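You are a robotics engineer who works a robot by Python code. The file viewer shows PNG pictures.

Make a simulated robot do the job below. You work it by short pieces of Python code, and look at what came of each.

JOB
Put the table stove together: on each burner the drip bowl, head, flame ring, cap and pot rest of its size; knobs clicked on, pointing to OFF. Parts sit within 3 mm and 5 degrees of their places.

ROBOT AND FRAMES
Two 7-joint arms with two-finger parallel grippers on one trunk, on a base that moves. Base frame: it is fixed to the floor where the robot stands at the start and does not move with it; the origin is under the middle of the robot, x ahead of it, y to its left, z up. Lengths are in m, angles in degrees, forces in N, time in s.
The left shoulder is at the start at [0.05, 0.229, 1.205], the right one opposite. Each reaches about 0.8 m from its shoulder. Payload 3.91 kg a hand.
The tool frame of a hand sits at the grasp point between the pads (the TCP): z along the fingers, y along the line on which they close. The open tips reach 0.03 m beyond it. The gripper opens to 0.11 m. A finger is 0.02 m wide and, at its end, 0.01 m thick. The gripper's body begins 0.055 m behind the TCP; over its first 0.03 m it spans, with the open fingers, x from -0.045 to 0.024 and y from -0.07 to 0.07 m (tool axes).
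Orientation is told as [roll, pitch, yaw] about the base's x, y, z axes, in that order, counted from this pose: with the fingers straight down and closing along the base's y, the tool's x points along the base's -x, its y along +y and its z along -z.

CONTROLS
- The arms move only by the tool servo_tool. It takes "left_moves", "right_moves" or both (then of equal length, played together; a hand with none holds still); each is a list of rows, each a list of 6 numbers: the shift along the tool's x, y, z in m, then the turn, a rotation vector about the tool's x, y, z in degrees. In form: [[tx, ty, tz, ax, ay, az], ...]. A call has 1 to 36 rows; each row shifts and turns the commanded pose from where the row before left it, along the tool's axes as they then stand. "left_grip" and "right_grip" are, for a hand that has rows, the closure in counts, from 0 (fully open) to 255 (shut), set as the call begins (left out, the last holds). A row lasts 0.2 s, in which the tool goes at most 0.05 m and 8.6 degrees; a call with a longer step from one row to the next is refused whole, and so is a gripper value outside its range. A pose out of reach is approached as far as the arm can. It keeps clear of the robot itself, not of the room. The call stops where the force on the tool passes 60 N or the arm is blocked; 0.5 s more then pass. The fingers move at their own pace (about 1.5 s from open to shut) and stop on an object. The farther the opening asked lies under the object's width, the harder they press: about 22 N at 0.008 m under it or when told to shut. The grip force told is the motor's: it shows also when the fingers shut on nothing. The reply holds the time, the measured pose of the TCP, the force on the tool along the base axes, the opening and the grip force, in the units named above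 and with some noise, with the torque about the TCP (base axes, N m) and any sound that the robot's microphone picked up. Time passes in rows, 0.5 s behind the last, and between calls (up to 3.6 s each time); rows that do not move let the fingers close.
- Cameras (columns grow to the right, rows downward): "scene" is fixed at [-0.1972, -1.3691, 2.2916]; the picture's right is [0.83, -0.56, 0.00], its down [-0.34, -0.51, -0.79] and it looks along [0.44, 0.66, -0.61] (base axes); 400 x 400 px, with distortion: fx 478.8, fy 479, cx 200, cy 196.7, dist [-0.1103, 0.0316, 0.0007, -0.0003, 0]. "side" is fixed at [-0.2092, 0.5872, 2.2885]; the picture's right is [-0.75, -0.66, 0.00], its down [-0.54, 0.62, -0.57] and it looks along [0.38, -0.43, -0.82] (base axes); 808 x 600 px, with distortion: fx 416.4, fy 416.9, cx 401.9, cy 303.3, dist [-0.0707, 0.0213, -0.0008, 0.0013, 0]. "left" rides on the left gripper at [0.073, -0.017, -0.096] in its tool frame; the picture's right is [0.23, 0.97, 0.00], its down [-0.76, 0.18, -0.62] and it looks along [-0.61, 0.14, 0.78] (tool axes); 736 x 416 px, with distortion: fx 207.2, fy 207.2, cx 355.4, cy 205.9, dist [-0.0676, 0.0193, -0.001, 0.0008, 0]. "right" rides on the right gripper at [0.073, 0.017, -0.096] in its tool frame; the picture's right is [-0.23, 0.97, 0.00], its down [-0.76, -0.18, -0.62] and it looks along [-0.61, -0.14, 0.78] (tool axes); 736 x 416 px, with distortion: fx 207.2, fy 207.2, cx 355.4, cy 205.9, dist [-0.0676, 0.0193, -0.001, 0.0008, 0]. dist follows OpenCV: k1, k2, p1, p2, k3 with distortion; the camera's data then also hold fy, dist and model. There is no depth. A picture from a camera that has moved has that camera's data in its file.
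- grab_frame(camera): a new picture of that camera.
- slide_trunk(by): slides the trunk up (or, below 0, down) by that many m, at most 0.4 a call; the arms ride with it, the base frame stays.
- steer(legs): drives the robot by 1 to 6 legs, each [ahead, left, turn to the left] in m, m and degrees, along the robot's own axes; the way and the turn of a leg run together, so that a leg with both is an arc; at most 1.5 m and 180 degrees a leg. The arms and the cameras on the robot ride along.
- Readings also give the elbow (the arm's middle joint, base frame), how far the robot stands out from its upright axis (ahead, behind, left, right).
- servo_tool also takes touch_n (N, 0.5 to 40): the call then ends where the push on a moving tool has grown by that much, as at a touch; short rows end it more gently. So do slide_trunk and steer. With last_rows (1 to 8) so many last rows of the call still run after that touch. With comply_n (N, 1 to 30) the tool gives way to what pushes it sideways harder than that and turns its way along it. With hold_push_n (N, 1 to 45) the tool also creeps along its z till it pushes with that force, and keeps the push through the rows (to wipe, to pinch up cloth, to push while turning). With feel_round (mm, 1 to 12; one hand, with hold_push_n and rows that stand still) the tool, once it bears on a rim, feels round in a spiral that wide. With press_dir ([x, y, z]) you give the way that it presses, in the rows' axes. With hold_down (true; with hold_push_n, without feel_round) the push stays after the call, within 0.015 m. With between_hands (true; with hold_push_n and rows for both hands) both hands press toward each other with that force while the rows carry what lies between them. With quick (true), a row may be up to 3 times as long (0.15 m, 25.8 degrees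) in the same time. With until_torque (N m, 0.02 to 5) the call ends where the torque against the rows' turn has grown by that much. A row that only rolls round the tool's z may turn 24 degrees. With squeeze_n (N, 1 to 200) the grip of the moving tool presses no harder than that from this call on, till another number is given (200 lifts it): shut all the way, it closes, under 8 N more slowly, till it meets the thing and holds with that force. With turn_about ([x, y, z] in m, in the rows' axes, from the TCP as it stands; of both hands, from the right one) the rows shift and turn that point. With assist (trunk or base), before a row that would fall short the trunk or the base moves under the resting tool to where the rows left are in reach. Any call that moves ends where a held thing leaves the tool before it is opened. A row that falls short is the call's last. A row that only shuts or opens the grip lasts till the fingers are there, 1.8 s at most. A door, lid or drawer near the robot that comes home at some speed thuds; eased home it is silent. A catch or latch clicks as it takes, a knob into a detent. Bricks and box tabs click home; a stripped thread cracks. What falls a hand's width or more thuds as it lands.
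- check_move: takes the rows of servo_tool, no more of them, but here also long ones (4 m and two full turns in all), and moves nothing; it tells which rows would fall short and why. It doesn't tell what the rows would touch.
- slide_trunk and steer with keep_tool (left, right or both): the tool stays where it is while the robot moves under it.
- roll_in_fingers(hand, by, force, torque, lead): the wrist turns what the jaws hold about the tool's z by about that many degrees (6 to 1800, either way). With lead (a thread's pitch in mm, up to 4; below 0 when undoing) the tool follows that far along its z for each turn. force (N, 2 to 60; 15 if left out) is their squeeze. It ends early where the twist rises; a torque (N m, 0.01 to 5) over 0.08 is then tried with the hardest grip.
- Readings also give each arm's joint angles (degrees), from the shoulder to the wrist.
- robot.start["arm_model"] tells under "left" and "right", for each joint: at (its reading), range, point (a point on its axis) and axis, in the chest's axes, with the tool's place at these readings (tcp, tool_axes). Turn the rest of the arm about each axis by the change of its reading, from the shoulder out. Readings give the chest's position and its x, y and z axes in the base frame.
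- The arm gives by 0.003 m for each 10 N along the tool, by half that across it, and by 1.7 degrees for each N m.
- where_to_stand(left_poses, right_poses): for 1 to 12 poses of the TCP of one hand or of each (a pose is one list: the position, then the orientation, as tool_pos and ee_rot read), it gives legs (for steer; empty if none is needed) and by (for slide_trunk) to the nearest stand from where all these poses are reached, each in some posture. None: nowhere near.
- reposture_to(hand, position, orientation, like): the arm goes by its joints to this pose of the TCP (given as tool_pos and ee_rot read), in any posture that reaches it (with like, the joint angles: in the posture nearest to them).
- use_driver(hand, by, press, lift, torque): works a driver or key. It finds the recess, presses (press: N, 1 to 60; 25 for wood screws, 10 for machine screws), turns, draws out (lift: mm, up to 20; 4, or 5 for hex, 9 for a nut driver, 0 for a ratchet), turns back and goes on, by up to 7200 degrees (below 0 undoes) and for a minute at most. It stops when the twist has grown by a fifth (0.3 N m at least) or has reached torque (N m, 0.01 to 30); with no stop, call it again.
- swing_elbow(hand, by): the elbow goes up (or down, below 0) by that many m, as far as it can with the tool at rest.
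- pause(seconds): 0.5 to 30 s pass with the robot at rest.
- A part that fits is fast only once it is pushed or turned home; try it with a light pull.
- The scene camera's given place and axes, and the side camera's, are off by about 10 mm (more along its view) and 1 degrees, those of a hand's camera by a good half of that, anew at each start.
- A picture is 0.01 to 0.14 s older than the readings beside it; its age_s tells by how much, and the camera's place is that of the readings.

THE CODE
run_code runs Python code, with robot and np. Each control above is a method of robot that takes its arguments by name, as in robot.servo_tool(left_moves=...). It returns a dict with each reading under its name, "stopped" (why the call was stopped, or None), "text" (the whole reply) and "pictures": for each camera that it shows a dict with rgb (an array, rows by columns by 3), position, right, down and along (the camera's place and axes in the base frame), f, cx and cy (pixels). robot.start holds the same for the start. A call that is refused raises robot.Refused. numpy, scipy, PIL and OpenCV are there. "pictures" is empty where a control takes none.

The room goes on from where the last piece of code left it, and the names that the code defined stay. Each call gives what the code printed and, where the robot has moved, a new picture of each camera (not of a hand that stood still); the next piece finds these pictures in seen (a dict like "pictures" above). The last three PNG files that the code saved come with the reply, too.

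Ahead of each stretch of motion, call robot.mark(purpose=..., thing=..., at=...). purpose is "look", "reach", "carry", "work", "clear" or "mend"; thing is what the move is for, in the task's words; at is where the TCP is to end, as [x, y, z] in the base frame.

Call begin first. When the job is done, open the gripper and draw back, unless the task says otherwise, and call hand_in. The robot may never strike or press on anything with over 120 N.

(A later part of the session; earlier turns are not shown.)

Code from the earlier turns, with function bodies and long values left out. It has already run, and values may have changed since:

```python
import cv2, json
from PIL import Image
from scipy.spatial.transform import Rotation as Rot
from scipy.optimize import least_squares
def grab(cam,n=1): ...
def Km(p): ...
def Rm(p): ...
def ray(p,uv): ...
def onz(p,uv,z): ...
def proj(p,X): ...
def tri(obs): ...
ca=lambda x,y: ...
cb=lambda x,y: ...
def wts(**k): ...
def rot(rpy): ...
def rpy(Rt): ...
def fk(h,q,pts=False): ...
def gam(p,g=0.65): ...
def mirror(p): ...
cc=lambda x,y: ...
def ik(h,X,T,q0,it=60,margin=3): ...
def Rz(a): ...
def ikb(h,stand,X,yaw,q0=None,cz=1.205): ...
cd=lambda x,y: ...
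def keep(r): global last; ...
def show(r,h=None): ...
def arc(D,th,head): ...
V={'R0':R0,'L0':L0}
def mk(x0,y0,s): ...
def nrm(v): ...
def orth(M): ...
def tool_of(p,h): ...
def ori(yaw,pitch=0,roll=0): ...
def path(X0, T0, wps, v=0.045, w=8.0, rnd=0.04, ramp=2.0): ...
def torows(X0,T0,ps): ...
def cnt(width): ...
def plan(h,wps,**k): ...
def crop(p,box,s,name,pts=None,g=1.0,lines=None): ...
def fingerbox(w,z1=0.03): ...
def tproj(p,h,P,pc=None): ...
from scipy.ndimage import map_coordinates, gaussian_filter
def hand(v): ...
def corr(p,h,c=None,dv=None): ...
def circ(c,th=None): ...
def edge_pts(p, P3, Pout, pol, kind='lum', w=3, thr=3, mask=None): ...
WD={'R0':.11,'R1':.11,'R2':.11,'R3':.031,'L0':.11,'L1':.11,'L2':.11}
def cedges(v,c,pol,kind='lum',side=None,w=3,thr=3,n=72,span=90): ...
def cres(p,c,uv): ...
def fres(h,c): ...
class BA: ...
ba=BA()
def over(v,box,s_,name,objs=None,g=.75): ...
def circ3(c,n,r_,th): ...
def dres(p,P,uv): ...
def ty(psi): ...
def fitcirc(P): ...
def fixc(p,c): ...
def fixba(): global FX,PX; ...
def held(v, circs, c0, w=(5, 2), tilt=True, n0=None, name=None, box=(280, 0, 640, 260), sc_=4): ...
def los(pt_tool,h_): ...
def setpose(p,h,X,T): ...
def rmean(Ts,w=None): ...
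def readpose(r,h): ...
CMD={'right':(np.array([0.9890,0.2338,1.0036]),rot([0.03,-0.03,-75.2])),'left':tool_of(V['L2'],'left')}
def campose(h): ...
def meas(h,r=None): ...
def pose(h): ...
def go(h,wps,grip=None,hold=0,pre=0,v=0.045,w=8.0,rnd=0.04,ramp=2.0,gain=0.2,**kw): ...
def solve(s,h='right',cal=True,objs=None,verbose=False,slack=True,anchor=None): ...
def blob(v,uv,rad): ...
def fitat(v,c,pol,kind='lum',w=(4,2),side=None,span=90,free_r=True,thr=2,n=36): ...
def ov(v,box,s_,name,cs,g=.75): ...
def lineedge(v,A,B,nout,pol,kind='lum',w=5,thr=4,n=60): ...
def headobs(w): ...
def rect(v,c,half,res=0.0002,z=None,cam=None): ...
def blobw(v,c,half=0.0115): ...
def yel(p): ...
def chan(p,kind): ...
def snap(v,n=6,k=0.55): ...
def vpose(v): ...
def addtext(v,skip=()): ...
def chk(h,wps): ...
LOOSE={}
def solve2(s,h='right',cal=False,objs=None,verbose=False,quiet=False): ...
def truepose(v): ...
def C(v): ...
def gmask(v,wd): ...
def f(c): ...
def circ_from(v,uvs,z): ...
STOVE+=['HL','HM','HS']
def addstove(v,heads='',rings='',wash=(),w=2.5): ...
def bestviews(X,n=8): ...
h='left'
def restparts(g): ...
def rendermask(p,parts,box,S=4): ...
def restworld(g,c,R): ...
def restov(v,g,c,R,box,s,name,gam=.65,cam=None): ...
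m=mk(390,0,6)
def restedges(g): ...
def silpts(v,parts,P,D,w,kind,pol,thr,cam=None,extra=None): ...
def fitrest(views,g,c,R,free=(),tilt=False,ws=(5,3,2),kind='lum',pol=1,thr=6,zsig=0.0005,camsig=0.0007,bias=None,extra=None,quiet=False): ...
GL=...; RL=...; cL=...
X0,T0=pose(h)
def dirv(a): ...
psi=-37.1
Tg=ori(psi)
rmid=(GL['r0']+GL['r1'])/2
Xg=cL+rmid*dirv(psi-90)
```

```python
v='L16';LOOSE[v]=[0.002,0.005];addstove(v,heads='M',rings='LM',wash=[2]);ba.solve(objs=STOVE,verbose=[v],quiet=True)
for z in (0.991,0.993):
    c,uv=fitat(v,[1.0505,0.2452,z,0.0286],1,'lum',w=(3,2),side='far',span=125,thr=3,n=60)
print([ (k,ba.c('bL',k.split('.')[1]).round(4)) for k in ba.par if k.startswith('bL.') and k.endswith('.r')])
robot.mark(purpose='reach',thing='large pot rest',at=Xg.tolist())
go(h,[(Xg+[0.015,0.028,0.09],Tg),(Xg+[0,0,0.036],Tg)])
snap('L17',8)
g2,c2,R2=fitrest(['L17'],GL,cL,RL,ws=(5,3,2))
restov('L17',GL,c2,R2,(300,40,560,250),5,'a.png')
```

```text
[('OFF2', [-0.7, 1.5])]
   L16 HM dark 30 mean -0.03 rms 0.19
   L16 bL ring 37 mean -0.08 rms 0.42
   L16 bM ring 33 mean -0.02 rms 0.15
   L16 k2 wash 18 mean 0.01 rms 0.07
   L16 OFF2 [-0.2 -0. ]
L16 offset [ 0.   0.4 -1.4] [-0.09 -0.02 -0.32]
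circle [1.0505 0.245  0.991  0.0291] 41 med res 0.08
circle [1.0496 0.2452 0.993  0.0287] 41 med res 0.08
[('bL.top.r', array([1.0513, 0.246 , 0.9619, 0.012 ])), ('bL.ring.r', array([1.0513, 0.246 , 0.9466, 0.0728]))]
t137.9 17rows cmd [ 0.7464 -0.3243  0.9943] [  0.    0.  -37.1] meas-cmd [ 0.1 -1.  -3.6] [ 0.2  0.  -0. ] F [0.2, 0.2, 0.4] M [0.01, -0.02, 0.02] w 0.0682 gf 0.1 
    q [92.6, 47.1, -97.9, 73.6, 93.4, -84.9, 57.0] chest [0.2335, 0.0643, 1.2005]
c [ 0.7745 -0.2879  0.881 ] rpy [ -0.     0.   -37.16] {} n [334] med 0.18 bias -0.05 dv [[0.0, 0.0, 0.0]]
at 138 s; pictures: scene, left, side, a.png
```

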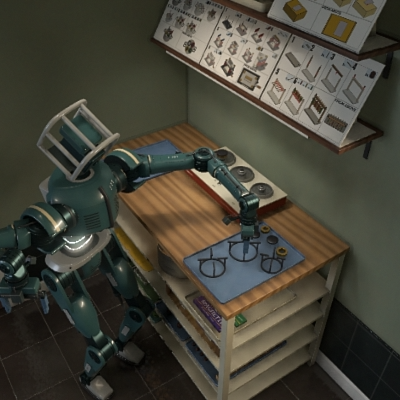

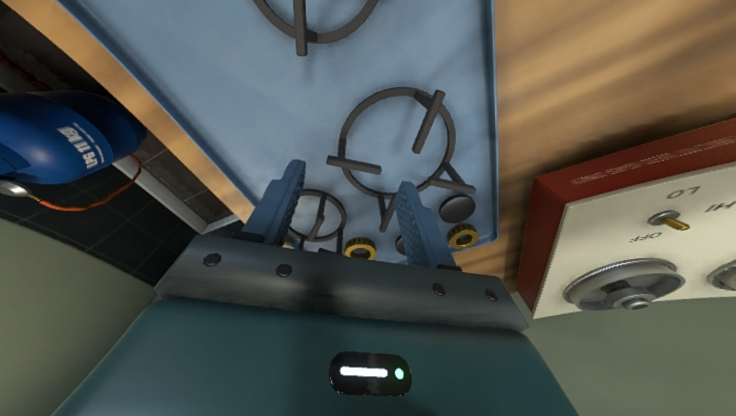

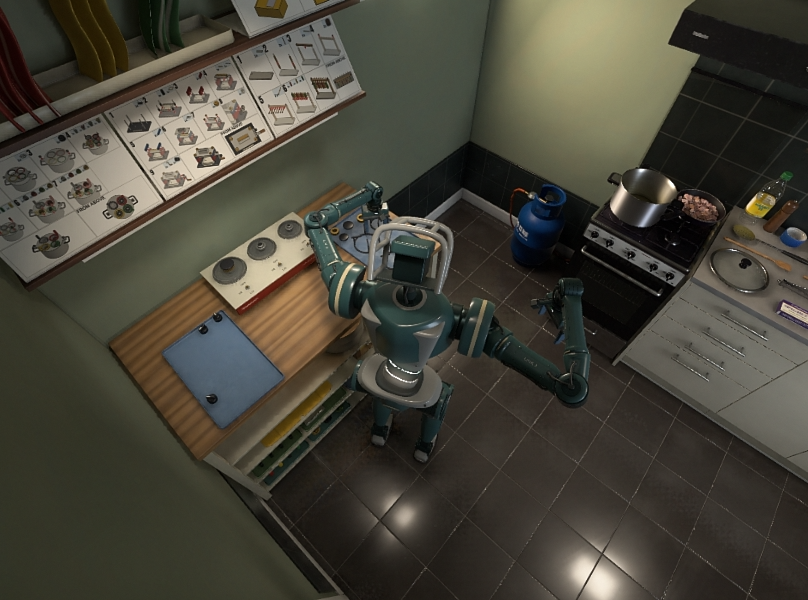

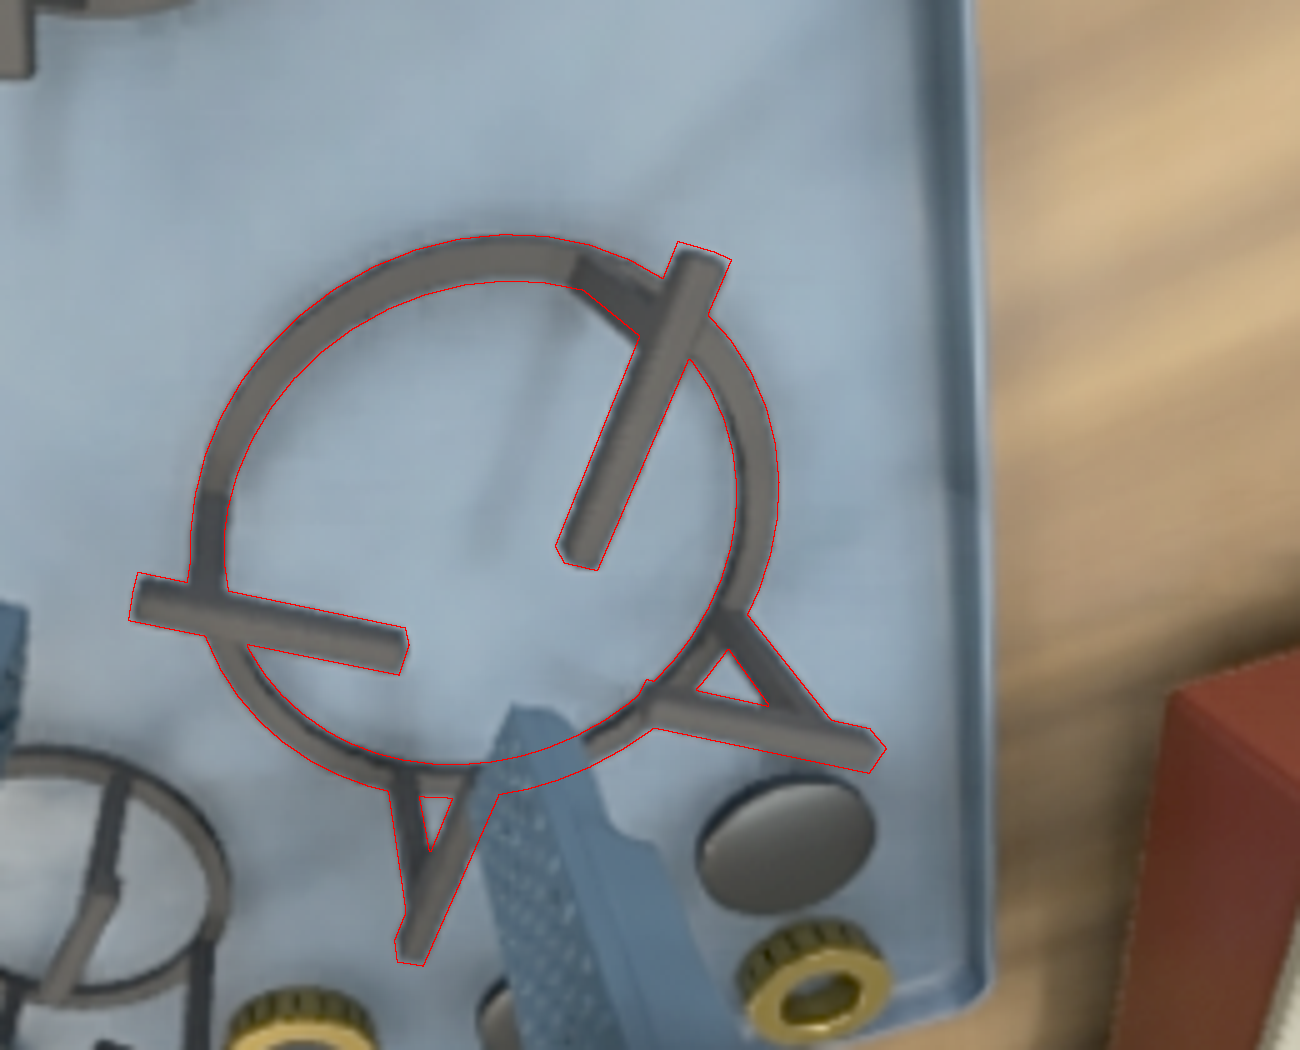

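```python
print(last['left_tool_pos'],campose('left')[0],vpose('L17')[0])
g2,c2,R2=fitrest(['L17'],GL,cL,RL,ws=(3,2),zsig=0.01)
g3,c3,R3=fitrest(['L17','L4','L11','L12','L5'],GL,cL,RL,free=('Ro','Ri','hr','H','bw','bh','r0','r1','pw'),ws=(3,2),camsig=0.001)
X,T=vpose('L17');print('bar mid in tool',T.T@(c2+rmid*dirv(psi-90)+[0,0,GL['H']]-X))
```

```text
[0.7462, -0.3254, 0.9913] [ 0.74672001 -0.32480895  0.99151341] [ 0.74643857 -0.32474277  0.99270029]
c [ 0.7745 -0.2879  0.881 ] rpy [ -0.     0.   -37.16] {} n [334] med 0.18 bias -0.05 dv [[0.0, 0.0, 0.0]]
c [ 0.774  -0.2878  0.8809] rpy [  0.     0.   -37.15] {'Ro': np.float64(0.0614), 'Ri': np.float64(0.0546), 'hr': np.float64(0.0045), 'H': np.float64(0.0566), 'bw': np.float64(0.0053), 'bh': np.float64(0.007), 'r0': np.float64(0.0226), 'r1': np.float64(0.0681), 'pw': np.float64(0.0047)} n [338, 168, 116, 73, 100] med 0.14 bias 0.01 dv [[0.5, -0.1, 0.0], [0.1, -0.3, -0.7], [-0.8, 0.5, 0.5], [0.2, 0.2, -0.0], [-0.1, -0.2, 0.1]]
bar mid in tool [-0.00028891  0.00066165  0.05566235]
at 138 s; pictures: none, as the robot has not moved
```

```python
GL=g3;rmid=(GL['r0']+GL['r1'])/2
X0,T0=pose(h)
go(h,[(X0+T0@np.array([-0.0003,0.0007,0.0337]),None)],v=0.025,ramp=1.5)
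snap('L18',8)
g2,c2,R2=fitrest(['L18'],GL,cL,RL,ws=(4,3,2),zsig=0.01)
X,T=vpose('L18');print('bar mid in tool',T.T@(c2+rmid*dirv(psi-90)+[0,0,GL['H']]-X))
restov('L18',GL,c2,R2,(290,60,560,270),5,'a.png')
```

```text
t139.0 3rows cmd [ 0.7469 -0.3237  0.9602] [  0.    0.  -37.1] meas-cmd [-0.9  1.1 -2. ] [-0.  0. -0.] F [-0.6, 0.0, 0.1] M [-0.04, 0.01, -0.02] w 0.0682 gf 0.1 
    q [89.3, 46.8, -99.2, 73.0, 92.4, -80.6, 56.8] chest [0.234, 0.0636, 1.2036]
c [ 0.7745 -0.2862  0.8804] rpy [  0.    0.  -37.2] {} n [303] med 0.12 bias -0.0 dv [[-0.0, -0.0, -0.0]]
bar mid in tool [-1.36339966e-05  1.09422764e-03  2.23073635e-02]
at 139 s; pictures: scene, left, side, a.png
```

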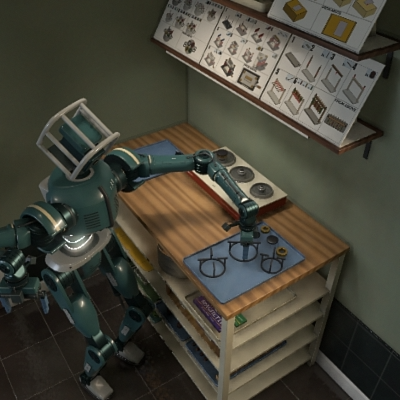

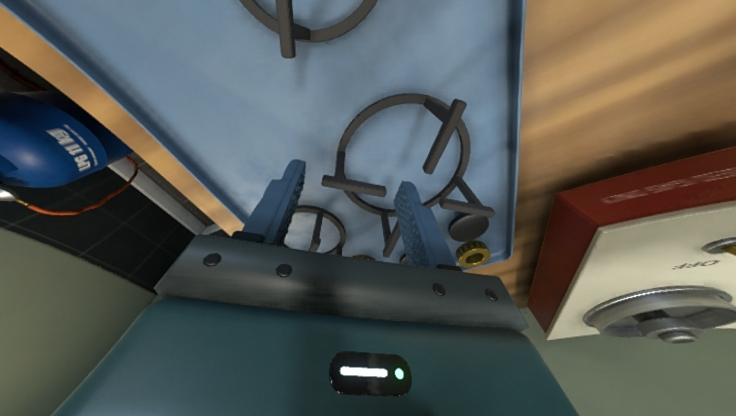

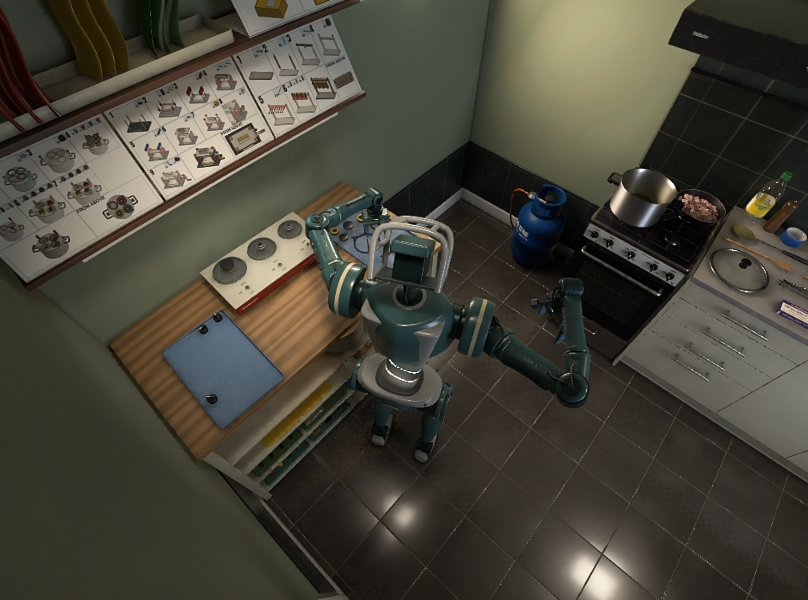

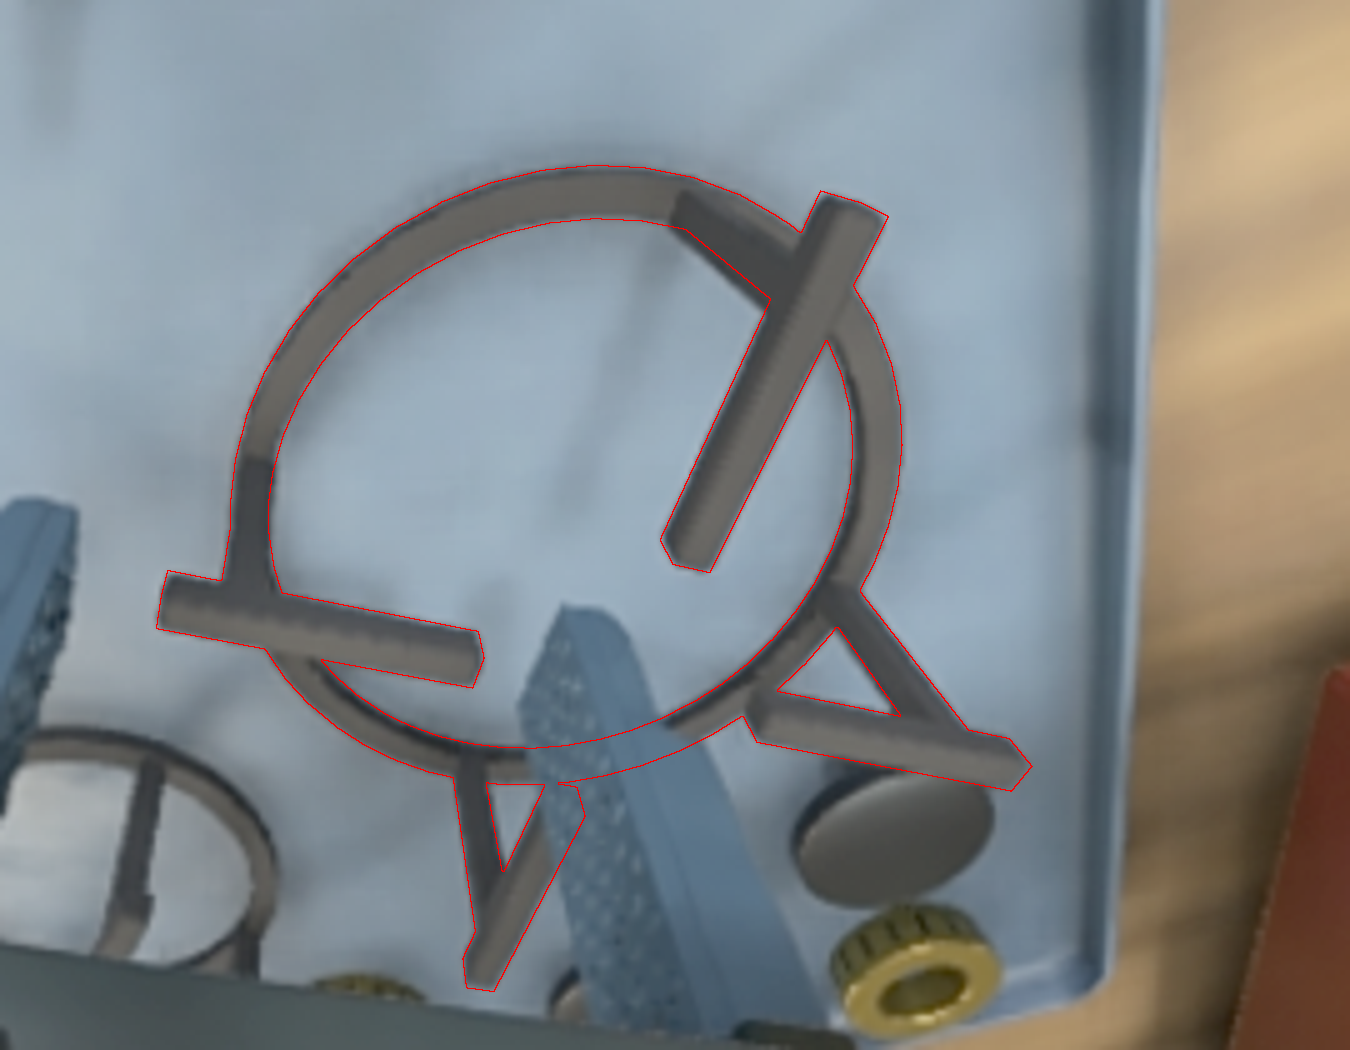

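```python
go(h,[],grip=255,hold=1)
snap('L19',8)
g2,c2,R2=fitrest(['L19'],GL,c2,R2,ws=(4,3,2),zsig=0.01,tilt=True)
X,T=vpose('L19');rt=T.T@(c2-X);Rt=T.T@R2;print('centre in tool',rt,Rot.from_matrix(ori(0)@Rt).as_euler('xyz',degrees=True))
restov('L19',GL,c2,R2,(290,60,560,270),5,'a.png')
```

```text
t140.1 1rows cmd [ 0.7469 -0.3237  0.9602] [  0.    0.  -37.1] meas-cmd [-0.6  1.  -1.2] [ 0. -0. -0.] F [0.1, -0.9, -0.2] M [-0.03, -0.01, 0.0] w 0.0457 gf 21.9 
    q [89.3, 46.8, -99.2, 73.0, 92.4, -80.7, 56.8] chest [0.234, 0.0636, 1.2035]
c [ 0.7739 -0.287   0.8809] rpy [ -0.04   0.17 -37.19] {} n [275] med 0.11 bias -0.02 dv [[-0.0, -0.0, 0.0]]
centre in tool [6.94862276e-05 4.52957856e-02 7.86395351e-02] [-0.08283033  0.16166792 -0.05094827]
at 140 s; pictures: scene, left, side, a.png
```

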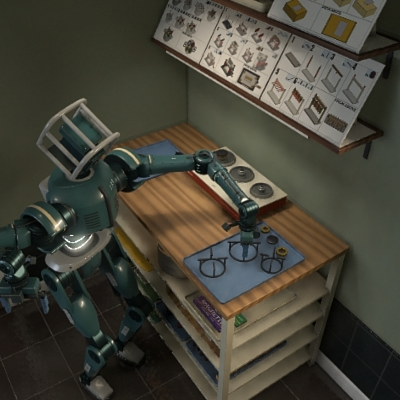

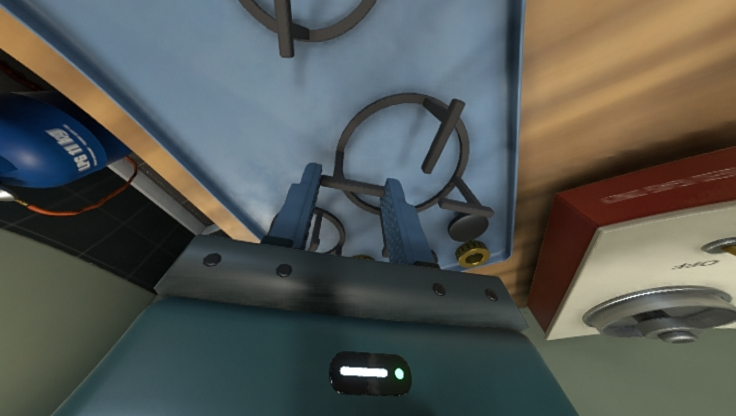

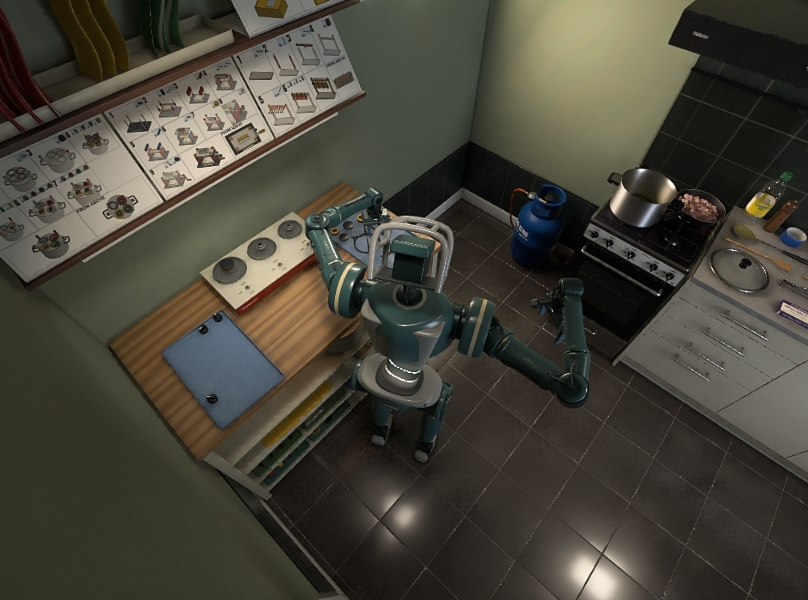

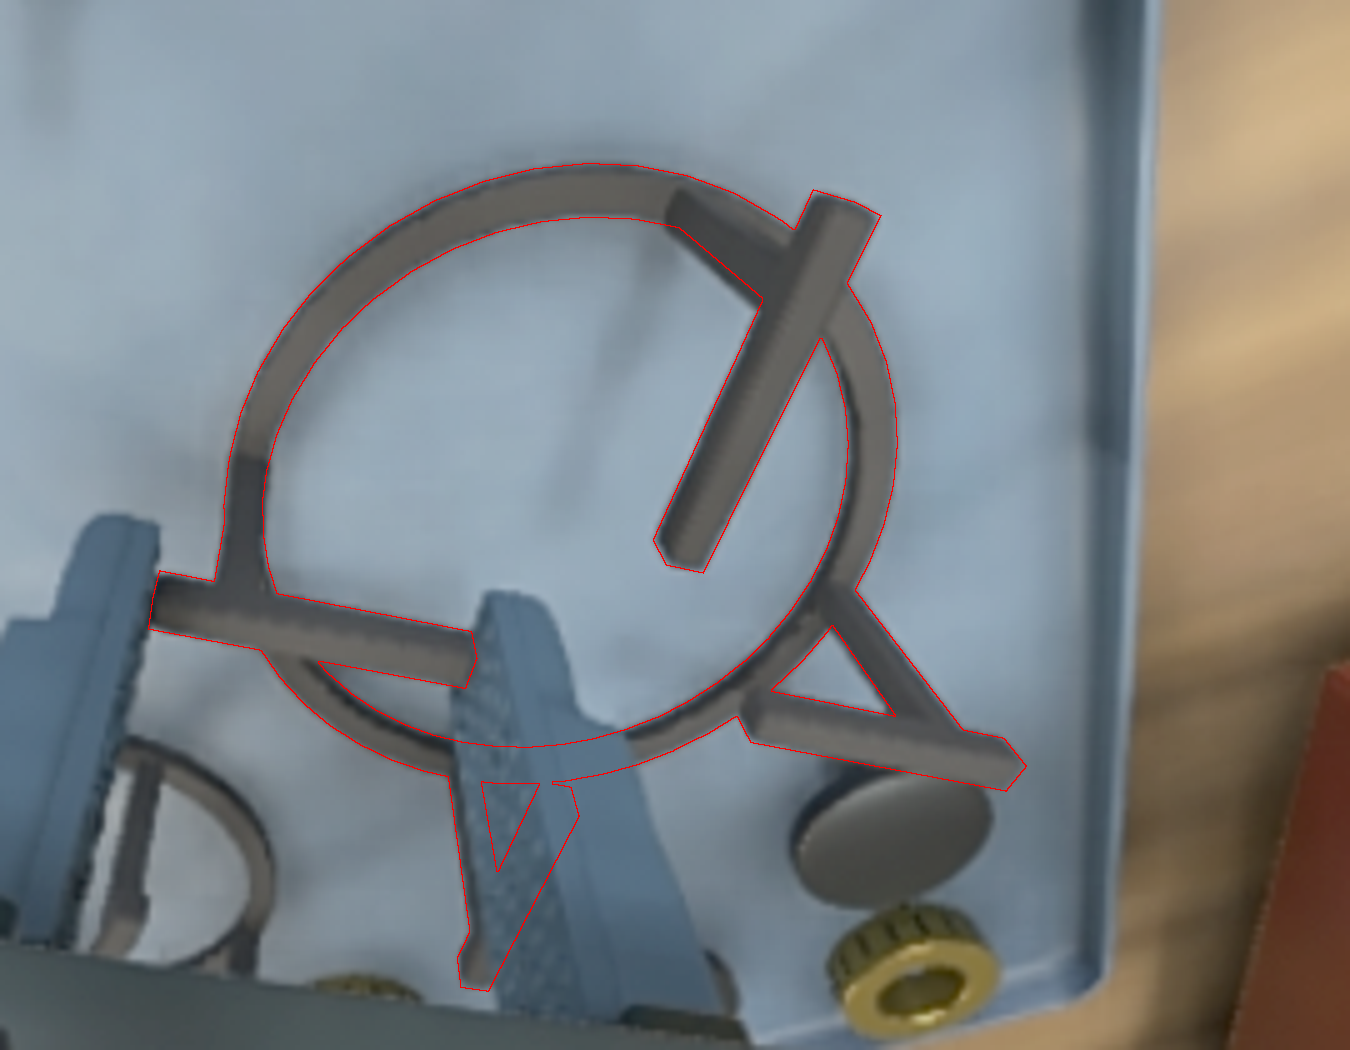

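```python
X0,T0=pose(h);Tp=ori(-1.85)
BC={'L':np.array([1.0513,0.2460,0.951])}
Xp=BC['L']-Tp@rt;print(Xp)
wps=[(X0+[0,0,0.05],None),([0.79,-0.25,1.09],ori(-32)),([Xp[0]-0.005,Xp[1]-0.01,1.095],Tp),([Xp[0],Xp[1],1.051],Tp)]
print(chk(h,wps))
robot.mark(purpose='carry',thing='large pot rest',at=Xp.tolist())
go(h,wps,v=0.036,rnd=0.03)
snap('L20',8)
crop(V['L20'],(250,20,560,260),4.5,'a.png',g=.7)
```

```text
[1.04990717 0.20072558 1.02963954]
every row is in reach
t145.0 22rows cmd [1.0498 0.201  1.0511] [-0.  -0.  -1.8] meas-cmd [-0.7  1.5  0.3] [-0.1 -0.1  0.1] F [0.2, 0.5, -2.3] M [-0.06, -0.01, 0.03] w 0.0457 gf 21.9 
    q [104.6, 94.7, -87.3, 36.1, 75.3, -99.0, 6.4] chest [0.235, 0.0635, 1.1998]
at 145 s; pictures: scene, left, side, a.png
```

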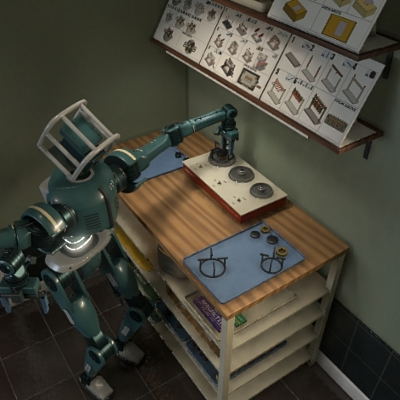

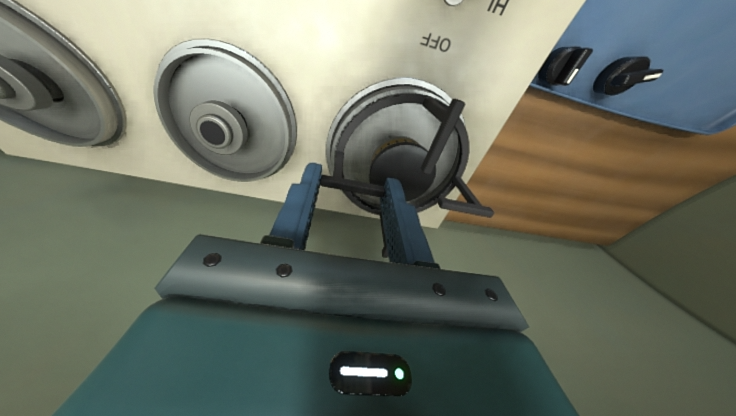

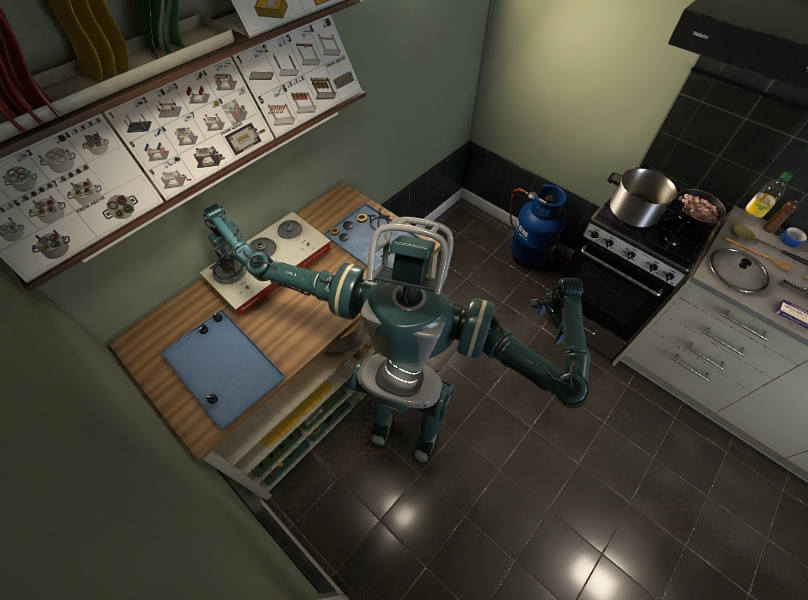

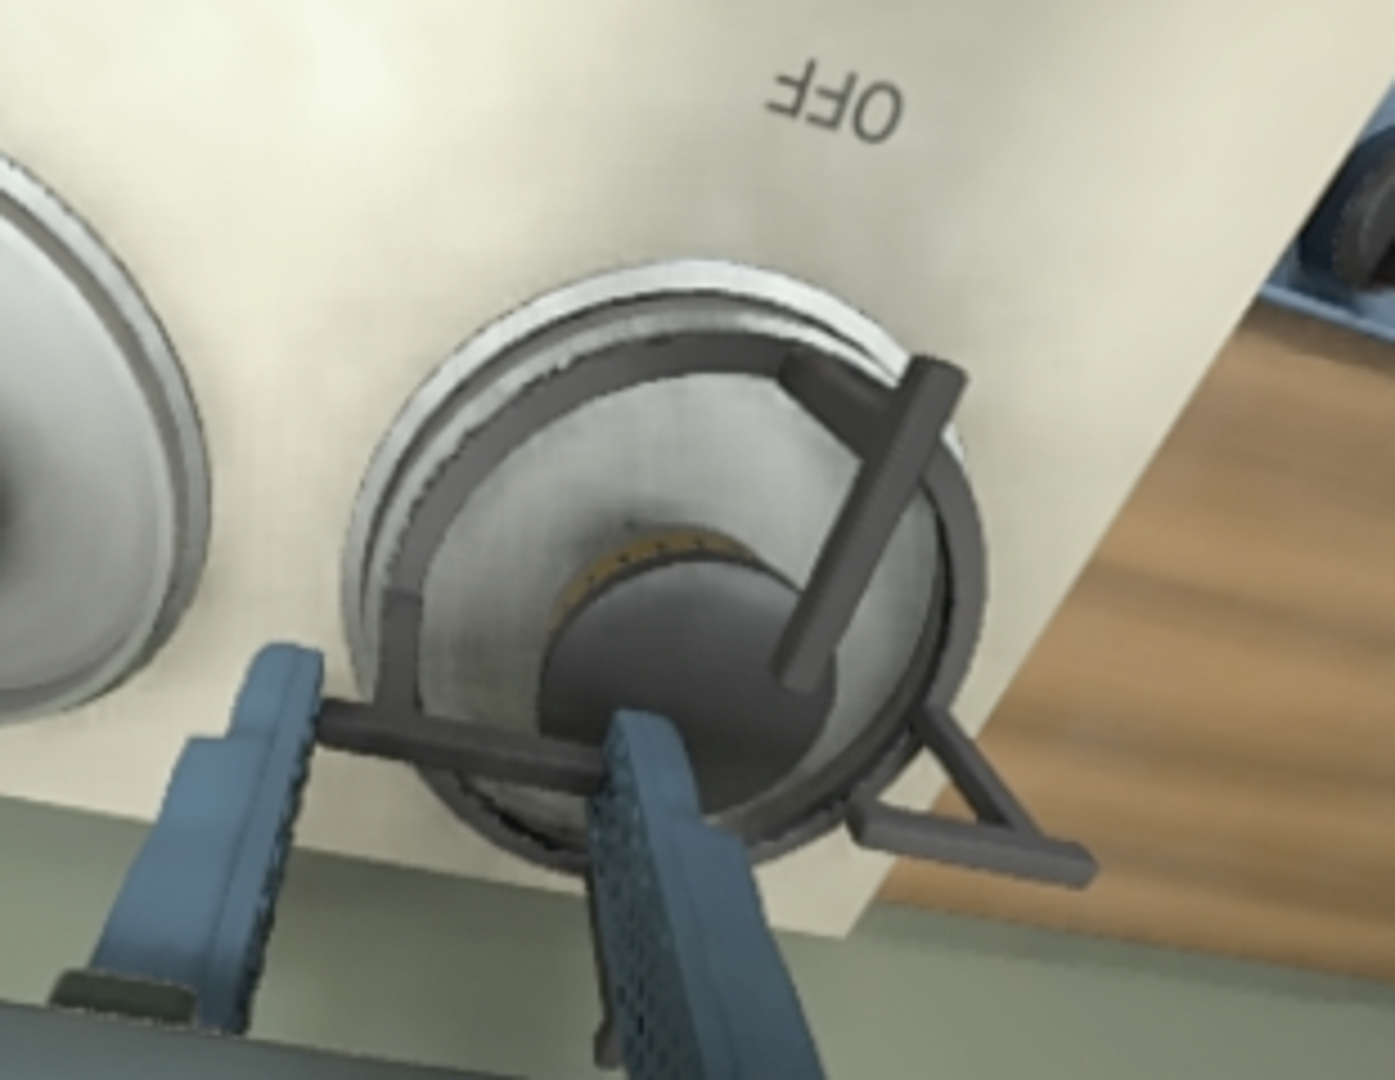

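```python
v='L20';LOOSE[v]=[0.002,0.005];addstove(v,heads='M',rings='LM',wash=[1]);ba.solve(objs=STOVE,verbose=[v],quiet=True)
Xt,Tt=truepose(v);print('tool',Xt,rpy(Tt),'CMD',CMD[h][0],'pred',Xt+Tt@rt)
g2,c2,R2=fitrest([v],GL,Xt+Tt@rt,Tt@Rt,ws=(3,2),zsig=0.002,tilt=True,thr=12)
print('in tool',Tt.T@(c2-Xt))
restov(v,GL,c2,R2,(310,60,510,240),7,'a.png')
print({k:np.round(ba.par[k],4) for k in ba.par if k[:2] in('bL','bM','bS')})
b=ba.c('bL','top')
crop(V[v],(310,60,510,240),7,'b.png',g=.7,lines=[proj(C(v),circ([b[0],b[1],0.962,0.062])),proj(C(v),circ([b[0],b[1],0.962,0.066])),proj(C(v),circ(ba.c('bL','ring')))])
```

```text
[('OFF1', [0.0, 4.8])]
   L20 HM dark 15 mean -0.64 rms 1.90
   L20 bL ring 25 mean -0.30 rms 0.93
   L20 bM ring 29 mean -0.05 rms 0.74
   L20 OFF1 [ 0.2 -1.4]
L20 offset [-1.9 -0.5 -1.5] [-0.03  0.06 -0.08]
tool [1.04752498 0.20124866 1.04968018] [-0.08499711 -0.00987022 -1.8655333 ] CMD [1.04976239 0.20103075 1.05106313] pred [1.04893984 0.24640561 0.97097353]
c [1.049  0.2462 0.9708] rpy [-0.35  0.17 -2.02] {} n [232] med 0.18 bias 0.1 dv [[-0.0, 0.0, -0.0]]
in tool [9.38254298e-06 4.50826973e-02 7.87930704e-02]
{'bL.x': np.float64(1.0513), 'bL.y': np.float64(0.2461), 'bL.top.z': np.float64(0.9619), 'bL.top.r': np.float64(0.012), 'bM.x': np.float64(1.0462), 'bM.y': np.float64(0.0807), 'bM.top.z': np.float64(0.9622), 'bM.top.r': np.float64(0.0104), 'bS.x': np.float64(1.0405), 'bS.y': np.float64(-0.0739), 'bS.top.z': np.float64(0.962), 'bS.top.r': np.float64(0.0088), 'bL.ring.z': np.float64(0.9467), 'bL.ring.r': np.float64(0.0727), 'bM.ring.z': np.float64(0.9466), 'bM.ring.r': np.float64(0.0641), 'bS.ring.z': np.float64(0.9464), 'bS.ring.r': np.float64(0.0558)}
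at 145 s; pictures: a.png, b.png
```

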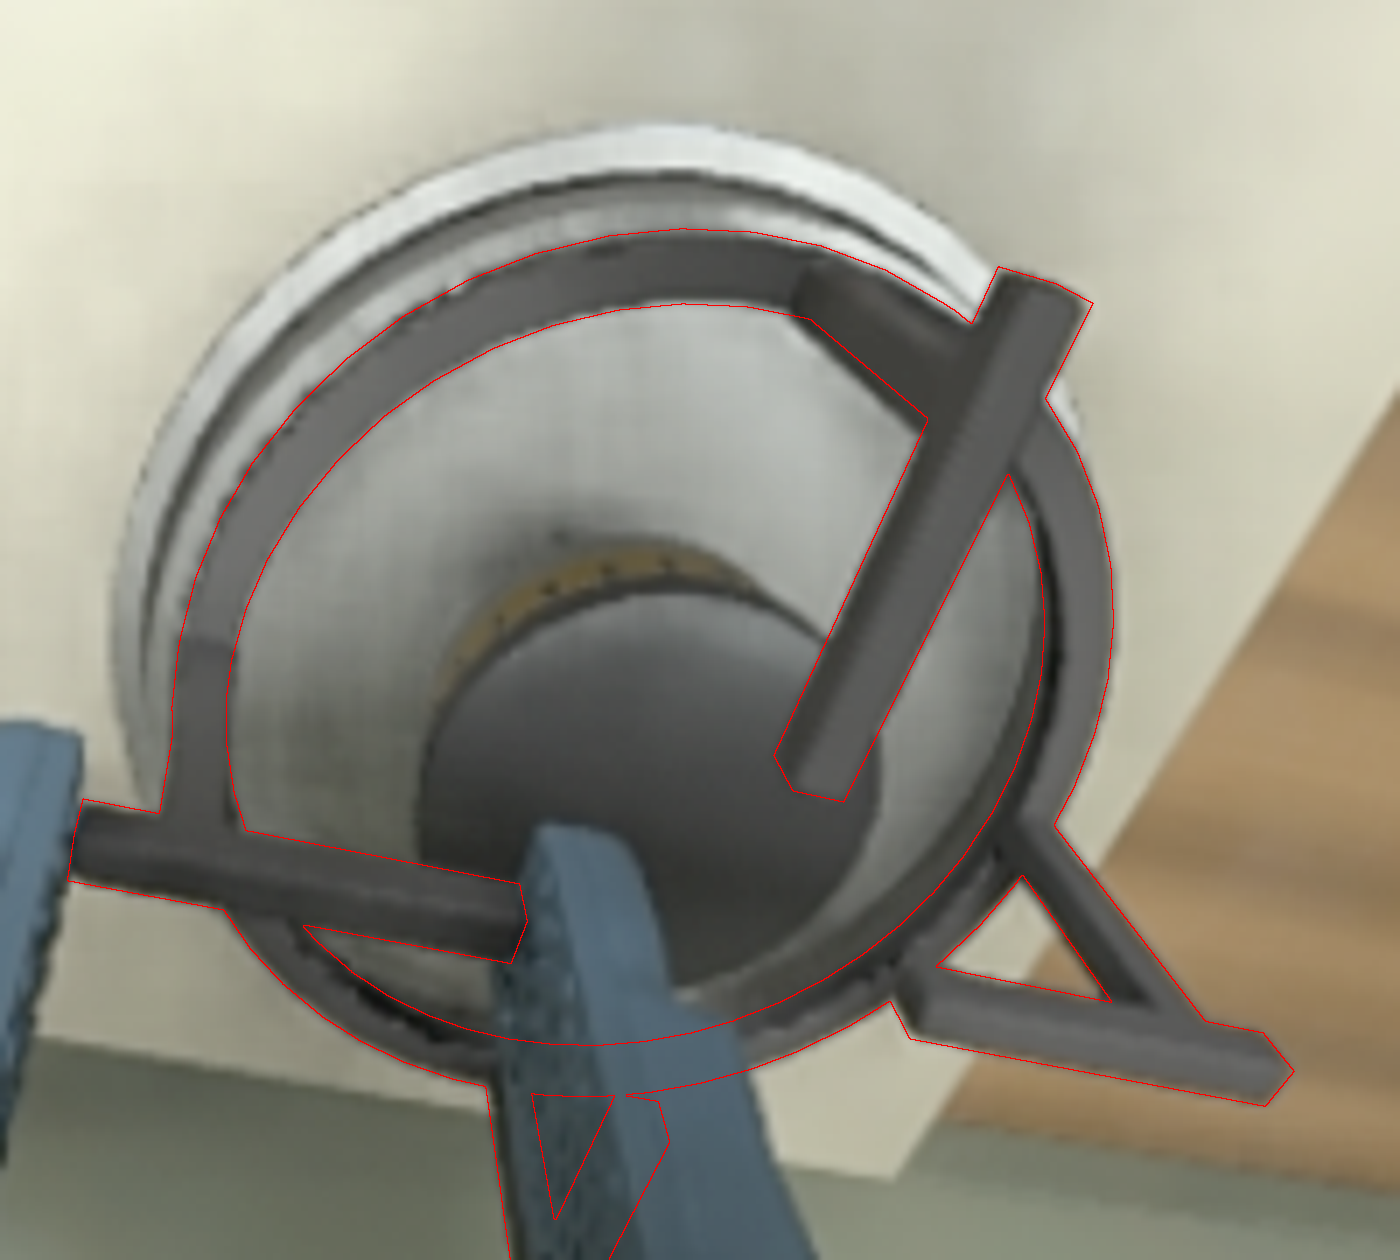

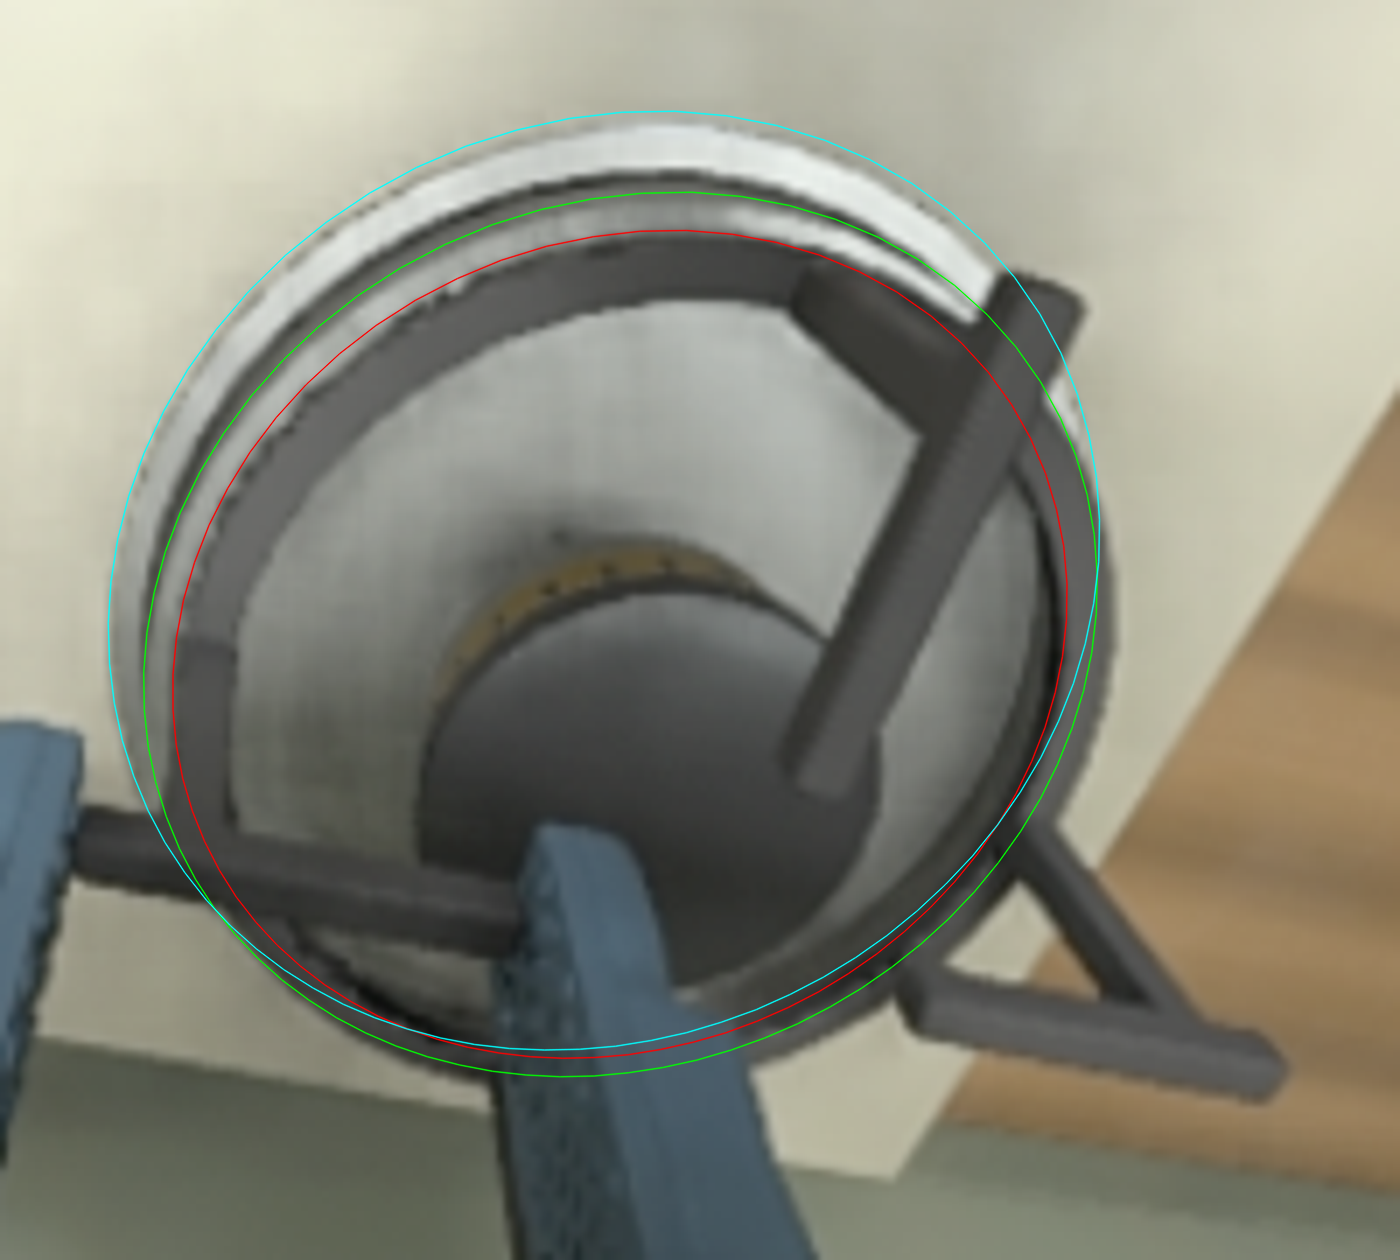

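```python
def reloc(v,heads='',rings='',wash=(),ws=(5,3,2),sig=(0.004,0.005)):
    LOOSE[v]=list(sig)
    for i,w in enumerate(ws):
        ba.co=[o for o in ba.co if o[0]!=v];ba.po=[o for o in ba.po if o[0]!=v]
        addstove(v,heads=heads,rings=rings,wash=wash,w=w)
        ba.solve(objs=STOVE,verbose=[v] if i==len(ws)-1 else [],quiet=True)
    Xt,Tt=truepose(v);print('tool',Xt.round(4),rpy(Tt).round(2),'CMD',CMD[hand(v)][0].round(4));return Xt,Tt
Xt,Tt=reloc(v,'M','LM',[],ws=(4,3,2))
g2,c2,R2=fitrest([v],GL,Xt+Tt@rt,Tt@Rt,ws=(3,2),zsig=0.002,tilt=True,thr=12)
b=ba.c('bL','top');bm=ba.c('bM','top')
crop(V[v],(310,60,510,240),7,'b.png',g=.7,lines=[proj(C(v),circ([b[0],b[1],0.962,0.062])),proj(C(v),circ([b[0],b[1],0.962,0.066])),proj(C(v),circ(ba.c('bL','ring')))])
crop(V[v],(140,25,310,195),7,'a.png',g=.7,lines=[proj(C(v),circ([bm[0],bm[1],0.962,0.054])),proj(C(v),circ([bm[0],bm[1],0.962,0.058])),proj(C(v),circ(ba.c('bM','ring'))),proj(C(v),circ(ba.c('HM','dark')))])
```

```text
[('OFF1', [-0.2, 1.4])]
[('OFF1', [-0.2, 0.9])]
[('OFF1', [-0.1, 0.7])]
   L20 HM dark 30 mean 0.04 rms 0.09
   L20 bL ring 34 mean -0.04 rms 0.24
   L20 bM ring 46 mean 0.07 rms 0.18
   L20 OFF1 [ 0.1 -0.7]
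L20 offset [-2.6 -0.6 -1.5] [ 0.02 -0.08 -0.05]
tool [1.0468 0.2011 1.0497] [-0.03 -0.15 -1.84] CMD [1.0498 0.201  1.0511]
c [1.0485 0.2461 0.9709] rpy [-0.3   0.03 -1.99] {} n [232] med 0.18 bias 0.1 dv [[-0.0, -0.0, -0.0]]
at 145 s; pictures: b.png, a.png
```

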